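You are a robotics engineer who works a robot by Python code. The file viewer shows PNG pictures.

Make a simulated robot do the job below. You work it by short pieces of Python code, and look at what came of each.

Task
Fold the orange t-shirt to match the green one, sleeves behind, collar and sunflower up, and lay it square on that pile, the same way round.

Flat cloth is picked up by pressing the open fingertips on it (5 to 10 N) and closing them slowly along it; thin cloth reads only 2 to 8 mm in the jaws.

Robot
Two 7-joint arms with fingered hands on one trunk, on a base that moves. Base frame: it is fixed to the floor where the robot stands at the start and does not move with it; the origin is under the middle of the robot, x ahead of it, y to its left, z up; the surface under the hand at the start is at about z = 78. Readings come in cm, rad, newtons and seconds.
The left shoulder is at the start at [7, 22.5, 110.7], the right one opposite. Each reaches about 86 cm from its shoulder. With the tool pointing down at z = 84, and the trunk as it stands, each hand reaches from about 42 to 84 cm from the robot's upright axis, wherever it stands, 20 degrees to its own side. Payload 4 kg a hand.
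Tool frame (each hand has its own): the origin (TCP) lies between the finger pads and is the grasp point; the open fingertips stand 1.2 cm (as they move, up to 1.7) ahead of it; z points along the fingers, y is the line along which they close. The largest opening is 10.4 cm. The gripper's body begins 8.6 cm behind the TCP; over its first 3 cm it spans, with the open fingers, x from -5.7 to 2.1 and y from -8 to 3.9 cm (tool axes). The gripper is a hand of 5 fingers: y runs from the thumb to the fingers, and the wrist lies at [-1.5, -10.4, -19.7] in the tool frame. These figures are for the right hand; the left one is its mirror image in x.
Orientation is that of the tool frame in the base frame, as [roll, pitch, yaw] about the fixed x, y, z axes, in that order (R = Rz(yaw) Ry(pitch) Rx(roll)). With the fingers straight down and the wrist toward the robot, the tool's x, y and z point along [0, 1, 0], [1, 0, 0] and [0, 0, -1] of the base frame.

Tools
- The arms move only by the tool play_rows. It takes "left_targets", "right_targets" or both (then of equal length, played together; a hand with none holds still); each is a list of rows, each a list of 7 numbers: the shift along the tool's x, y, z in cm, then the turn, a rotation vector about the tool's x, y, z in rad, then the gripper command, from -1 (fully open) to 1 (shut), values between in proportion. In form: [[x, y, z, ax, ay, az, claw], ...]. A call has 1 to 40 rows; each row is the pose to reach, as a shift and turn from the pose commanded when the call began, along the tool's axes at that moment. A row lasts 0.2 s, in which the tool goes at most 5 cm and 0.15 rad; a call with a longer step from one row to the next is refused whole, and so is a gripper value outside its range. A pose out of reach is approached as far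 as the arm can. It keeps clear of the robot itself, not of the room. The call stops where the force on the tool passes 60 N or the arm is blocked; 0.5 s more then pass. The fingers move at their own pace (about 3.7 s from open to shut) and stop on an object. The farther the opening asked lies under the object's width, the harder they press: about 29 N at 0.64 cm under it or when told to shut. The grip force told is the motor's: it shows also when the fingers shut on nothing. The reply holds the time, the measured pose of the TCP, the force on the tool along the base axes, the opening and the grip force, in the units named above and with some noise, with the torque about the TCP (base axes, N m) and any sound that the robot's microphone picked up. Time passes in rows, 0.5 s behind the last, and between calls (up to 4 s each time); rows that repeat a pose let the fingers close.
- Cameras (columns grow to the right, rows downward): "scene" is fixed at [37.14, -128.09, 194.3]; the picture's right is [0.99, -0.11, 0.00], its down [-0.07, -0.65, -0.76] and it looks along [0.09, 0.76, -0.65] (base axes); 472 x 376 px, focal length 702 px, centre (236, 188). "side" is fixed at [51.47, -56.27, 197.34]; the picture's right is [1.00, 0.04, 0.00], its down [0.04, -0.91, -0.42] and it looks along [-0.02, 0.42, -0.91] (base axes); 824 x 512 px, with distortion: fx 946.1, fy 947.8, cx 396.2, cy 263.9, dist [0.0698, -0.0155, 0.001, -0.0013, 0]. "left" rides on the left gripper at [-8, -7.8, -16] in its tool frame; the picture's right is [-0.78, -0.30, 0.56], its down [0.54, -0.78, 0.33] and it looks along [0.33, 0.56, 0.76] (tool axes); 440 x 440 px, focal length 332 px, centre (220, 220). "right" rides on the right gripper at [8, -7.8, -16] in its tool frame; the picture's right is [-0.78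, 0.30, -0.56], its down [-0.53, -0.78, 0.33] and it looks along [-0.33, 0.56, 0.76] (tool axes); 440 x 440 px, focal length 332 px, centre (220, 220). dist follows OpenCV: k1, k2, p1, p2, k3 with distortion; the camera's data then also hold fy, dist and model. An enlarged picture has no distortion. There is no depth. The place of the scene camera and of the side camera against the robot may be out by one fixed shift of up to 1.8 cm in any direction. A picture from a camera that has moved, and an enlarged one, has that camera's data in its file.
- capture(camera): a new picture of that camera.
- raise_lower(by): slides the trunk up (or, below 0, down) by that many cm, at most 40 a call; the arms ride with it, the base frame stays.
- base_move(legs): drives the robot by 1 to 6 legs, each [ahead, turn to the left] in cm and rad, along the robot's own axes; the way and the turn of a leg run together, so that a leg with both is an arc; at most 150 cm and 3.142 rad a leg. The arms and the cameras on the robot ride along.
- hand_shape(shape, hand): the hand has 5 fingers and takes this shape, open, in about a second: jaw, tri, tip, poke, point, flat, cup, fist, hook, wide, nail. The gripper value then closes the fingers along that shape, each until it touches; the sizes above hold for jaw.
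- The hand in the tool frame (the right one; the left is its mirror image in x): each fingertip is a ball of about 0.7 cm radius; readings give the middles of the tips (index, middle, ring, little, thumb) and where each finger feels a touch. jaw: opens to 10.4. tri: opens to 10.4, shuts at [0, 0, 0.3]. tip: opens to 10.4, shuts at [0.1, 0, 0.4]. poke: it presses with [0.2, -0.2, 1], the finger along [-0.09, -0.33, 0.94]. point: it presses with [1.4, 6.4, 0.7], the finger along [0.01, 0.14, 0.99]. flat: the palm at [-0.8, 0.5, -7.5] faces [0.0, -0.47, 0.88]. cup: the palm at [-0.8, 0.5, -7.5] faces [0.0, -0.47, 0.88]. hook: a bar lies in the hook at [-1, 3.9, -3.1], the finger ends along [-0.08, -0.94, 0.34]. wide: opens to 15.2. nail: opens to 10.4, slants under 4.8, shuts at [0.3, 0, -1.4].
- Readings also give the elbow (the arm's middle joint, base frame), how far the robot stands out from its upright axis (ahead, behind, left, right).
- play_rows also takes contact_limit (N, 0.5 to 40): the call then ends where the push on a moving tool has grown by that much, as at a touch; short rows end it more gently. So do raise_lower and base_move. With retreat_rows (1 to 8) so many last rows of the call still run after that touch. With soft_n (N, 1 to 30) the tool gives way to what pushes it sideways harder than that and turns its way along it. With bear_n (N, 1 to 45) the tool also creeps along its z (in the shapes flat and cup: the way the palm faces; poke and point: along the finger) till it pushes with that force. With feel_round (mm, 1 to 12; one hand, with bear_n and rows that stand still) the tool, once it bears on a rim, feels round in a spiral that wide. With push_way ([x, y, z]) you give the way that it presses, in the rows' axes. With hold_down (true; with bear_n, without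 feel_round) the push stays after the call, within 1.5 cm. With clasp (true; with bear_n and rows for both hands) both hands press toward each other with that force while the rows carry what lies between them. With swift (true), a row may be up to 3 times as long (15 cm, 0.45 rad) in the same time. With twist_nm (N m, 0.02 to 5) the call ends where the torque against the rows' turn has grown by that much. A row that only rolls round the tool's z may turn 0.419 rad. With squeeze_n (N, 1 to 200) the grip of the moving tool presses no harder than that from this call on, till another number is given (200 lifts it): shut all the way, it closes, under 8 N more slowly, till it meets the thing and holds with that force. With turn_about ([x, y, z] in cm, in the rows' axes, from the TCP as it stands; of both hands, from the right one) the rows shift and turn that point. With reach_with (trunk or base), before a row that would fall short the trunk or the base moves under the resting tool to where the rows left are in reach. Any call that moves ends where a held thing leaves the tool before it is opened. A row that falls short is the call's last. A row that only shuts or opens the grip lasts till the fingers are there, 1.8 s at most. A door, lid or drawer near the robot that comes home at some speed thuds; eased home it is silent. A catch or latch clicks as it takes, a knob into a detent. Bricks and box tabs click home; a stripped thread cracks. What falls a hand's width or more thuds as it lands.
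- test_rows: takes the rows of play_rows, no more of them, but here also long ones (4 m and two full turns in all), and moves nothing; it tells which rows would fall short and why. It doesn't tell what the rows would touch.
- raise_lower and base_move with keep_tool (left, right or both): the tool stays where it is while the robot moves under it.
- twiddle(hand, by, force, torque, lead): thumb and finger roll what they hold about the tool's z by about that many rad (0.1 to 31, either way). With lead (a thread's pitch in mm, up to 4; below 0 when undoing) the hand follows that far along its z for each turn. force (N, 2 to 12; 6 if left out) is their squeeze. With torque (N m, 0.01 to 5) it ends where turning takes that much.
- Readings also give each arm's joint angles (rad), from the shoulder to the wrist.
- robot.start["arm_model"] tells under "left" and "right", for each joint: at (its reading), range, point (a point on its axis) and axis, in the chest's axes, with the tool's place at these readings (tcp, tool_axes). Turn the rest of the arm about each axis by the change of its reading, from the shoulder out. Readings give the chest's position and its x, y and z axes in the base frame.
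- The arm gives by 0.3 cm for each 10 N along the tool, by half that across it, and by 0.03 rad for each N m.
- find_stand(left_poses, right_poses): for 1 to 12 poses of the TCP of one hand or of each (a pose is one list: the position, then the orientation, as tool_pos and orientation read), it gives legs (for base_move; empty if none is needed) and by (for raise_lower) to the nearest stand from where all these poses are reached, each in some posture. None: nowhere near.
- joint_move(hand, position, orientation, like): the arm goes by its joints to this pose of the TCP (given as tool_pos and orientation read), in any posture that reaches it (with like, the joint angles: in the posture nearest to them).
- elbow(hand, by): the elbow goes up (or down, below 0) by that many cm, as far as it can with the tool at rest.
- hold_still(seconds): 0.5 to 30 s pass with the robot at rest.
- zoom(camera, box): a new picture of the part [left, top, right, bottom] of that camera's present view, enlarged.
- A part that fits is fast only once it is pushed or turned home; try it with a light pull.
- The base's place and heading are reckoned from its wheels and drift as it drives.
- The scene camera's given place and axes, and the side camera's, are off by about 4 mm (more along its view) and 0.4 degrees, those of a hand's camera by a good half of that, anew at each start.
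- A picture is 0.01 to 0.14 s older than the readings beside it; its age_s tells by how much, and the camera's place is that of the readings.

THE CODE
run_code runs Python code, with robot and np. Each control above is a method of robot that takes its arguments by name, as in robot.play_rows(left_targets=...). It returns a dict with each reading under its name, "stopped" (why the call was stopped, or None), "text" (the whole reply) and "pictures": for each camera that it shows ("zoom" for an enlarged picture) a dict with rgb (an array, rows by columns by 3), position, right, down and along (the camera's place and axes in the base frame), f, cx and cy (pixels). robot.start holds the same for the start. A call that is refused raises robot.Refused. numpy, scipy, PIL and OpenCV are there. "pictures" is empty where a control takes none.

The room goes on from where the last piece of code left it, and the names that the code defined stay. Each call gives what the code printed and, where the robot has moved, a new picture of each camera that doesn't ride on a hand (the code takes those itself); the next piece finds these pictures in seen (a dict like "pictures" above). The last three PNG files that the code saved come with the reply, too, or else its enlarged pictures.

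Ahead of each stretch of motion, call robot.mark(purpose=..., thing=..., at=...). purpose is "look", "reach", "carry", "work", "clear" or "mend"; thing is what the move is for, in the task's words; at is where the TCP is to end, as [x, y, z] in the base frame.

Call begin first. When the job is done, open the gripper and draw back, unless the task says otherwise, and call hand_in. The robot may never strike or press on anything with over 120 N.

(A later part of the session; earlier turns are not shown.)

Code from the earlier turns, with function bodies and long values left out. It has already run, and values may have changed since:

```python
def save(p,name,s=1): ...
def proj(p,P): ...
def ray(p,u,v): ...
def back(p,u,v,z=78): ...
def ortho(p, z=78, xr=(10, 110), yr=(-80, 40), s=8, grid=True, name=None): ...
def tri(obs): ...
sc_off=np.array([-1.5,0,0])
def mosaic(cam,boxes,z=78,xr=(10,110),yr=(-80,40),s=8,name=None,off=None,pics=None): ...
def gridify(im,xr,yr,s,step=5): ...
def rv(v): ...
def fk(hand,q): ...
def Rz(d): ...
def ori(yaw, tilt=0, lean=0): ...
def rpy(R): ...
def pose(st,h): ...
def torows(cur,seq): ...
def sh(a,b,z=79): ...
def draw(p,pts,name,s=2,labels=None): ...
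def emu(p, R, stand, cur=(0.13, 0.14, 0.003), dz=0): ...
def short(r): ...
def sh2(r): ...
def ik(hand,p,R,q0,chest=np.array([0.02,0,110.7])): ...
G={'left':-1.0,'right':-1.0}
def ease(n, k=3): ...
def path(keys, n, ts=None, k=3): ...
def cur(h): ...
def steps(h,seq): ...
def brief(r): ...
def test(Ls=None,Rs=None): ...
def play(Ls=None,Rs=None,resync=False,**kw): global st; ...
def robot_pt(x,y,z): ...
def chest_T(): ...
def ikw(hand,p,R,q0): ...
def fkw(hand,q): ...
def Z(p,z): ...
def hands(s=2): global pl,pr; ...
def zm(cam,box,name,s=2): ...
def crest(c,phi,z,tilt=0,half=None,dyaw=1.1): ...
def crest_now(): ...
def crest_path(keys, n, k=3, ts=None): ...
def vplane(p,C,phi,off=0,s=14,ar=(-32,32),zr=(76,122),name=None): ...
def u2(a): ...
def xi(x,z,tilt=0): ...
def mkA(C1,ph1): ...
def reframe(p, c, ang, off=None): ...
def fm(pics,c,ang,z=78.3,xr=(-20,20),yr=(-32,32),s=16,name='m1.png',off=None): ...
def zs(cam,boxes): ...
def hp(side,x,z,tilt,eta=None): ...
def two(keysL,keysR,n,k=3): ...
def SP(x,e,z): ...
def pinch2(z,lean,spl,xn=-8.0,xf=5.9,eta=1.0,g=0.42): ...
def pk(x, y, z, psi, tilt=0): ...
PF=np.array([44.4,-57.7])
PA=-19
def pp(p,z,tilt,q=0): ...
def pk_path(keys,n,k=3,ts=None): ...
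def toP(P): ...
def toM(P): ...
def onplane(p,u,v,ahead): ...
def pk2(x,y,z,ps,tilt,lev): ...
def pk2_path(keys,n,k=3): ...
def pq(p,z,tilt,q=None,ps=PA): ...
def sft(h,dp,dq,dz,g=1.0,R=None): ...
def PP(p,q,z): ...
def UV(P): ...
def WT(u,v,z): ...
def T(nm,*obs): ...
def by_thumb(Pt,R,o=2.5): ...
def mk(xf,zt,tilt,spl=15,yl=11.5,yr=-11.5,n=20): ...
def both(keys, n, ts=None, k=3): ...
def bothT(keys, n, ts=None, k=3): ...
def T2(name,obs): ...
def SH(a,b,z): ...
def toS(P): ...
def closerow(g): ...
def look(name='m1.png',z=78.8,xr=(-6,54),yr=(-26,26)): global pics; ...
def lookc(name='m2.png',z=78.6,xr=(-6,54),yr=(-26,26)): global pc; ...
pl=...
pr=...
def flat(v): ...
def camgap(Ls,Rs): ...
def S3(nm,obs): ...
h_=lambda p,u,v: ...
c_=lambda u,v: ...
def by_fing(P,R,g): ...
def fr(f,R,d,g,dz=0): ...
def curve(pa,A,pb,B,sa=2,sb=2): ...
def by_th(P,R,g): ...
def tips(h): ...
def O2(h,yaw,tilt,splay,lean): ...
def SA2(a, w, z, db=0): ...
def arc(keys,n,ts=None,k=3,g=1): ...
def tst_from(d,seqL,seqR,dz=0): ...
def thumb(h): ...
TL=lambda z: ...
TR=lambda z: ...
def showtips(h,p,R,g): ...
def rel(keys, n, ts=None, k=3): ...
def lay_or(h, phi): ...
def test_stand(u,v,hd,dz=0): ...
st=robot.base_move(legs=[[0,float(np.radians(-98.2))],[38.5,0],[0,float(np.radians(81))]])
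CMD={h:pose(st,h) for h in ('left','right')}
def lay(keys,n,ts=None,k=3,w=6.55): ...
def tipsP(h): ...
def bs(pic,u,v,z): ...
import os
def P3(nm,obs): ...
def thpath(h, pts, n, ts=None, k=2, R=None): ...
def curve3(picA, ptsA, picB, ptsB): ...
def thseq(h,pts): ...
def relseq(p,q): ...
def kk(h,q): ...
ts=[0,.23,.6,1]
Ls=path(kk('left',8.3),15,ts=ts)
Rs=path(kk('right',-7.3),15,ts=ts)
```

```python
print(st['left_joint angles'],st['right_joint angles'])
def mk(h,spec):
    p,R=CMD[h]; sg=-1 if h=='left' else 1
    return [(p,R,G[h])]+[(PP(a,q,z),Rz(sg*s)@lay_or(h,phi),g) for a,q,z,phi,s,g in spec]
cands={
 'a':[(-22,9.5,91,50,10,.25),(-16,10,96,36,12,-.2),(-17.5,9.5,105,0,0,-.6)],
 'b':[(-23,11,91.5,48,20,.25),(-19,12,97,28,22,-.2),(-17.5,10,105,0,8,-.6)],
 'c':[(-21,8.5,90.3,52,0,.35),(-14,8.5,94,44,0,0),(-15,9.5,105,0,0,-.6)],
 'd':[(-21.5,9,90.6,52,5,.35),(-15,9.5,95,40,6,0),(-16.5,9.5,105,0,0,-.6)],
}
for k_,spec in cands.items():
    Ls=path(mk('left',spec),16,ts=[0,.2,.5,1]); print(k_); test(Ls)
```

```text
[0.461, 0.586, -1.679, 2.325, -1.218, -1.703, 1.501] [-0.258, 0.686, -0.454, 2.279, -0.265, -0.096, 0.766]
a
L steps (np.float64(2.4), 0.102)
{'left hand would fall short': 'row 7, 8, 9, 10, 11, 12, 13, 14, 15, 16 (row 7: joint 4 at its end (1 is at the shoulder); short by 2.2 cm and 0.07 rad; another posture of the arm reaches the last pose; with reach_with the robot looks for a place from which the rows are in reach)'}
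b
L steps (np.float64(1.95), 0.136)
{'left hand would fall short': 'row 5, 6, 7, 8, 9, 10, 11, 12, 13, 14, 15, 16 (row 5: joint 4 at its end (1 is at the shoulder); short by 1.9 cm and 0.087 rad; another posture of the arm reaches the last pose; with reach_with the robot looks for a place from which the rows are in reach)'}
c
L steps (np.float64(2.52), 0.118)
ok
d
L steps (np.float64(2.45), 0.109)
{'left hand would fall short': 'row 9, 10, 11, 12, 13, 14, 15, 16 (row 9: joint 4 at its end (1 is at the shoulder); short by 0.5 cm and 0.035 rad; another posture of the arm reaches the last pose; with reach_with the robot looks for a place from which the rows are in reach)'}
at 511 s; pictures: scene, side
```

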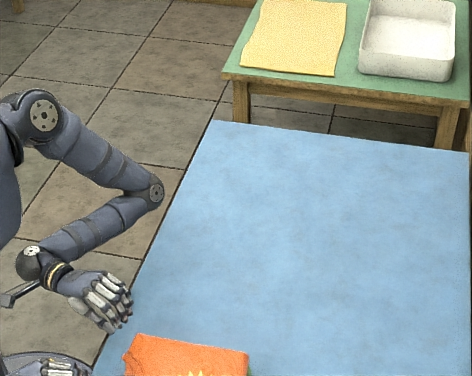

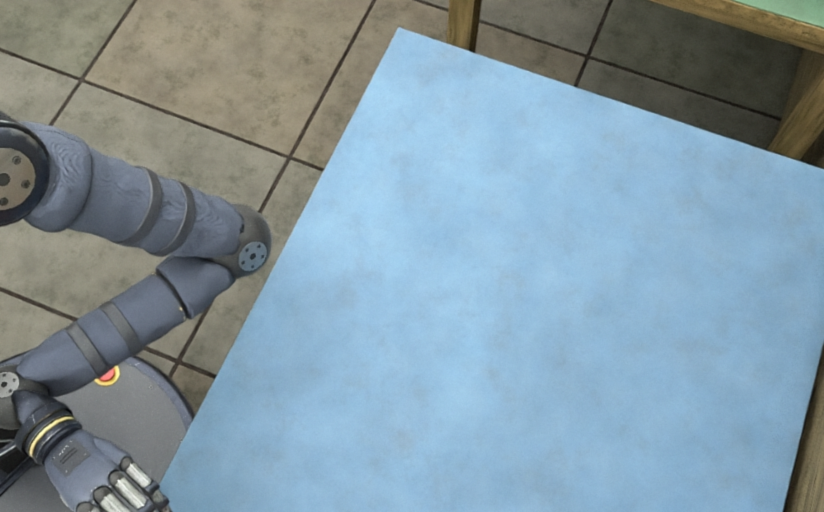

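```python
okk=False
for pe in (-17.5,-16.3,-15):
    Ls=path(mk('left',[(-21.3,8.5,90.7,52,0,.4),(-14.2,8.5,94.2,44,0,0.2),(pe,9.5,105,0,0,-.6)]),17,ts=[0,.2,.48,1])
    Rs=path(mk('right',[(-22.5,-7,91.5,50,0,.4),(-18.5,-7.6,96,38,0,0.2),(pe,-8.5,105,0,0,-.6)]),17,ts=[0,.2,.48,1])
    print(pe,camgap(Ls,Rs))
    if test(Ls,Rs): okk=True; break
for S in (Ls,Rs): print([toP(p+R@np.array([0,-(10.37*(1-g)/4+0.75),0.28]))[[0,2]].tolist() for p,R,g in S[:7]])
if okk:
    robot.mark(purpose='clear',thing='orange t-shirt (hands up and away from the pile)',at=list(map(float,Rs[-1][0])))
    play(Ls,Rs)
    hands(2)
    z3=zm('scene',[100,280,280,376],'z3.png',2)
```

```text
-17.5 11.57455305802466
L steps (np.float64(2.51), 0.105)
R steps (np.float64(1.71), 0.091)
ok
[[-26.07, 86.59], [-25.39, 86.98], [-24.32, 87.57], [-22.8, 88.38], [-21.08, 89.16], [-18.87, 89.93], [-16.86, 90.75]]
[[-26.76, 86.67], [-26.1, 87.21], [-25.14, 88.03], [-23.94, 89.13], [-22.88, 90.22], [-21.8, 91.33], [-20.88, 92.46]]
{'stopped': None, 'time_s': 514.4, 'left_tool_pos': [30.91, -42.96, 104.97], 'left_force': [0.4, -0.1, 1.0], 'left_opening': 8.21, 'left_gripper_force': 0.1, 'right_tool_pos': [25.03, -60.07, 105.03], 'right_force': [0.1, -0.5, 0.8], 'right_opening': 8.36, 'right_gripper_force': 0.0}
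wall 4.6
at 514 s; pictures: scene, side, l.png, r.png, z3.png
```

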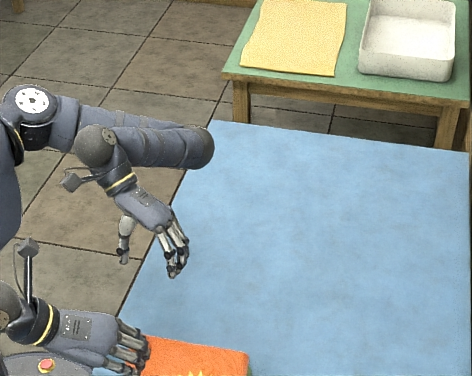

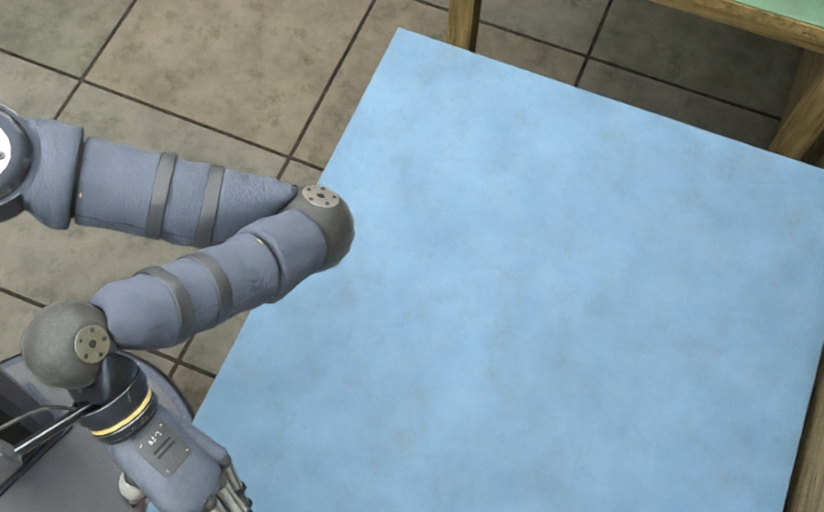

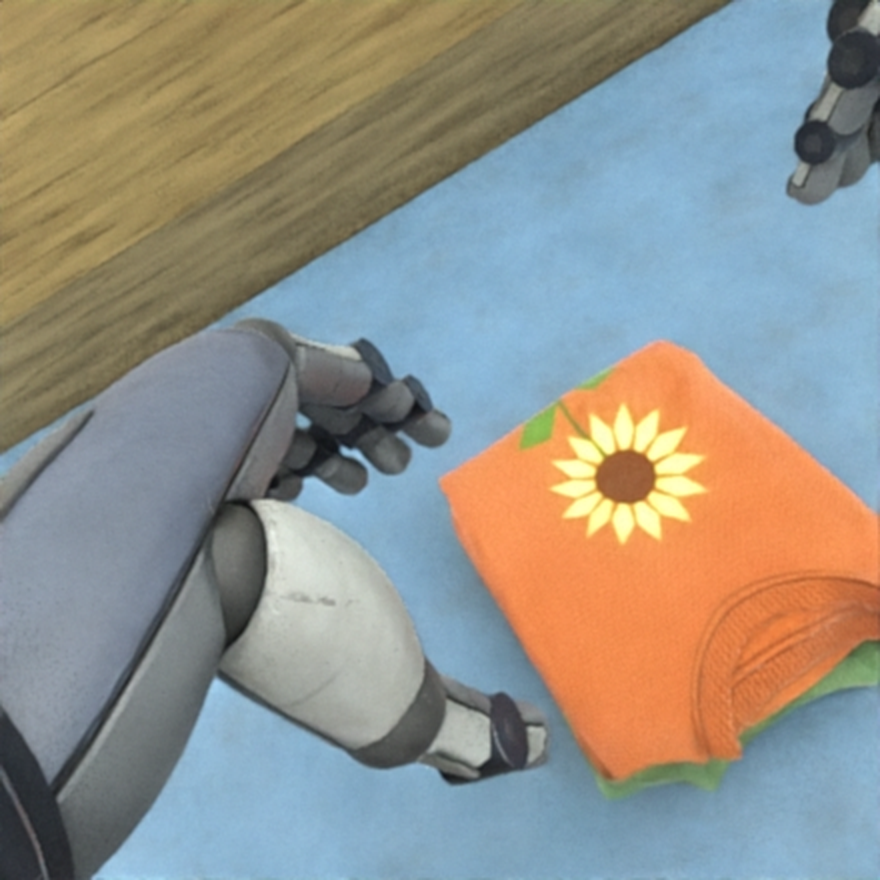

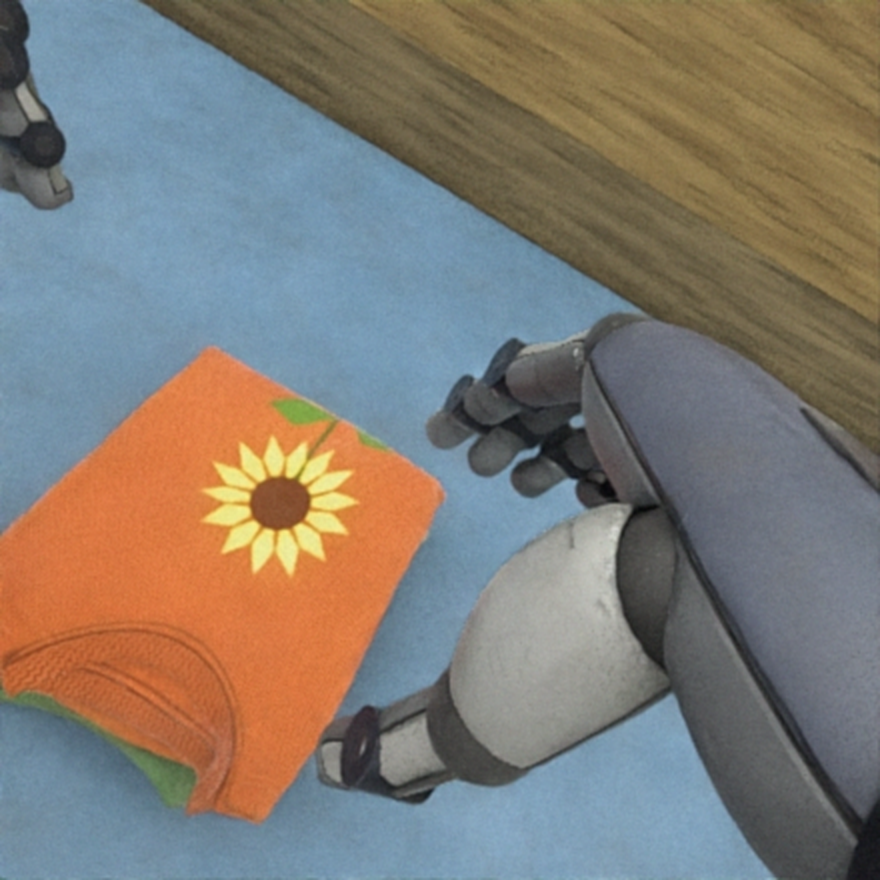

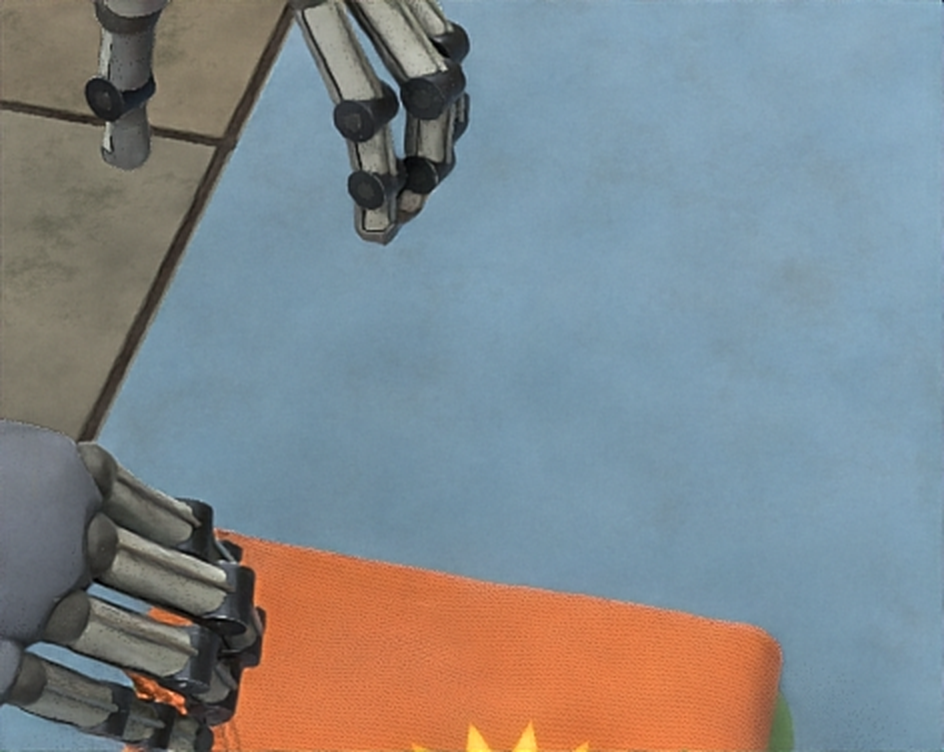

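```python
zL=zm('left',[200,160,440,410],'z1.png',2); zR=zm('right',[0,165,255,420],'z2.png',2)
os.remove('z1.png'); os.remove('z2.png')
fm([zL],PF,PA,z=84.7,xr=(-28,5),yr=(-15,15),s=26,name='m1.png')
fm([zR],PF,PA,z=84.7,xr=(-28,5),yr=(-15,15),s=26,name='m2.png')
P3('far L',[h_(pl,440,482),h_(pr,212,347)])
P3('far R',[h_(pl,668,342),h_(pr,444,490)])
P3('flower',[h_(pl,625,477),h_(pr,280,502)])
P3('tip L',[h_(pl,740,757),h_(pr,4,692)])
P3('green tip R',[h_(pl,880,685),h_(pr,175,805)])
for nm,pic,u,v,z in [('sh L',pl,612,780,85.3),('sh R',pr,260,823,85.8),('tip R',pr,188,812,85),('tip L',pl,740,757,85),('g tip L',pl,716,790,81),('g sh L',pl,610,798,80.5),('g tip R',pr,175,805,81),('mid L',pl,520,645,84),('mid R',pr,372,640,84)]:
    print(nm,toP(back(pic,u/2,v/2,z)))
```

```text
far L [-1.05  9.48 85.89] [0.06 0.06]
far R [-0.48 -8.81 85.01] [0.06 0.06]
flower [-7.79 -0.44 85.31] [0.16 0.16]
tip L [-23.45   3.97  86.21] [0.23 0.23]
green tip R [-23.22  -4.97  80.  ] [0.15 0.15]
sh L [-21.16   9.57  85.3 ]
sh R [-22.76  -9.    85.8 ]
tip R [-23.78  -5.9   85.  ]
tip L [-23.08   3.84  85.  ]
g tip L [-23.3    5.39  81.  ]
g sh L [-21.04  10.36  80.5 ]
g tip R [-23.45  -5.02  81.  ]
mid L [-12.59  10.31  84.  ]
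mid R [-11.8   -9.54  84.  ]
at 514 s; pictures: m1.png, m2.png
```

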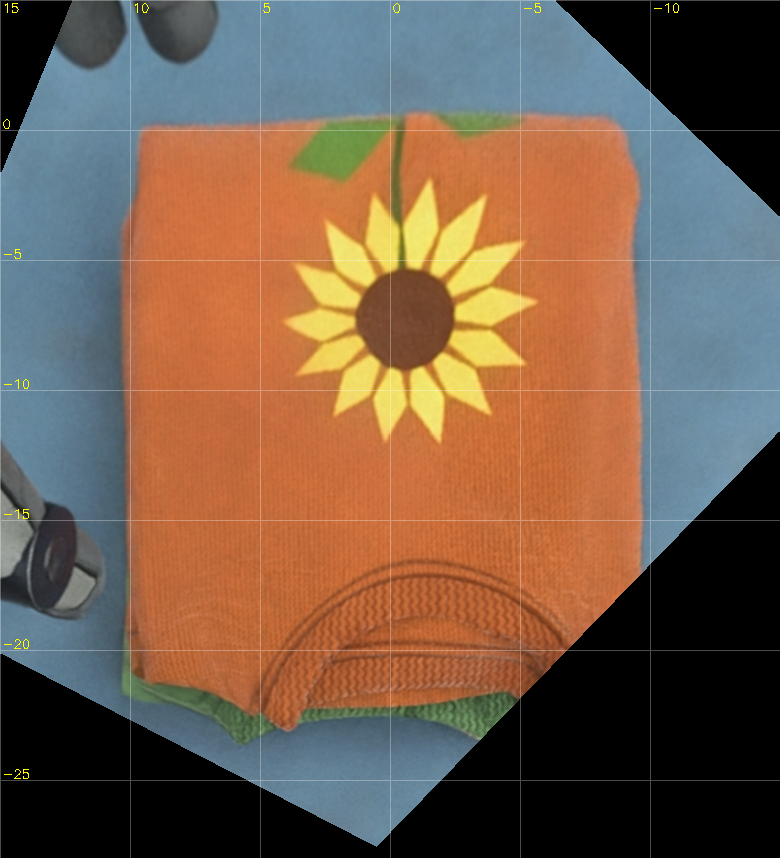

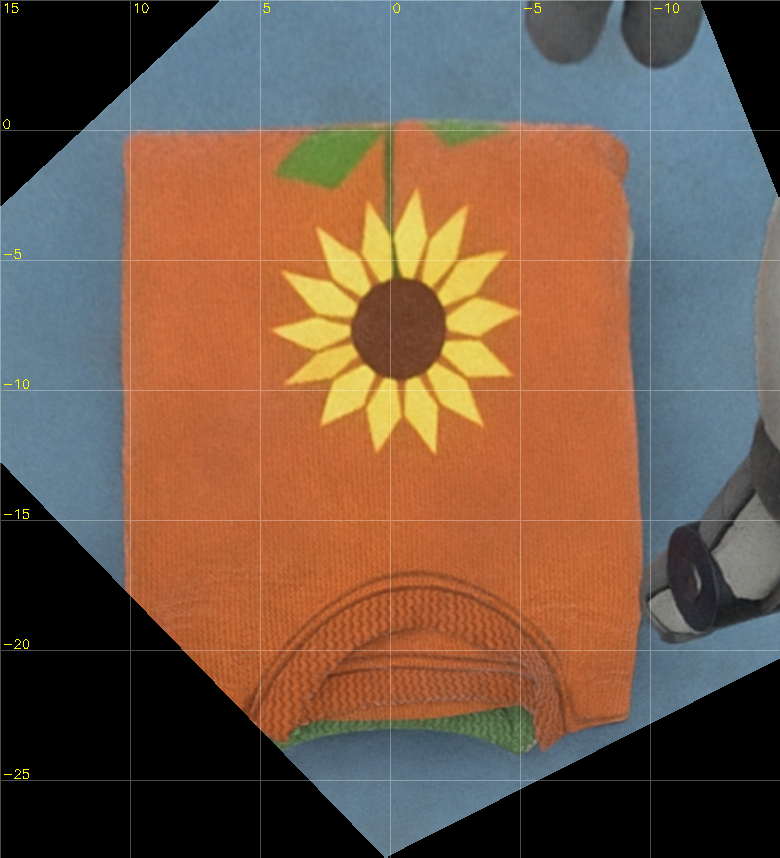

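Request:
hand_in()

```text
Handed in.
```

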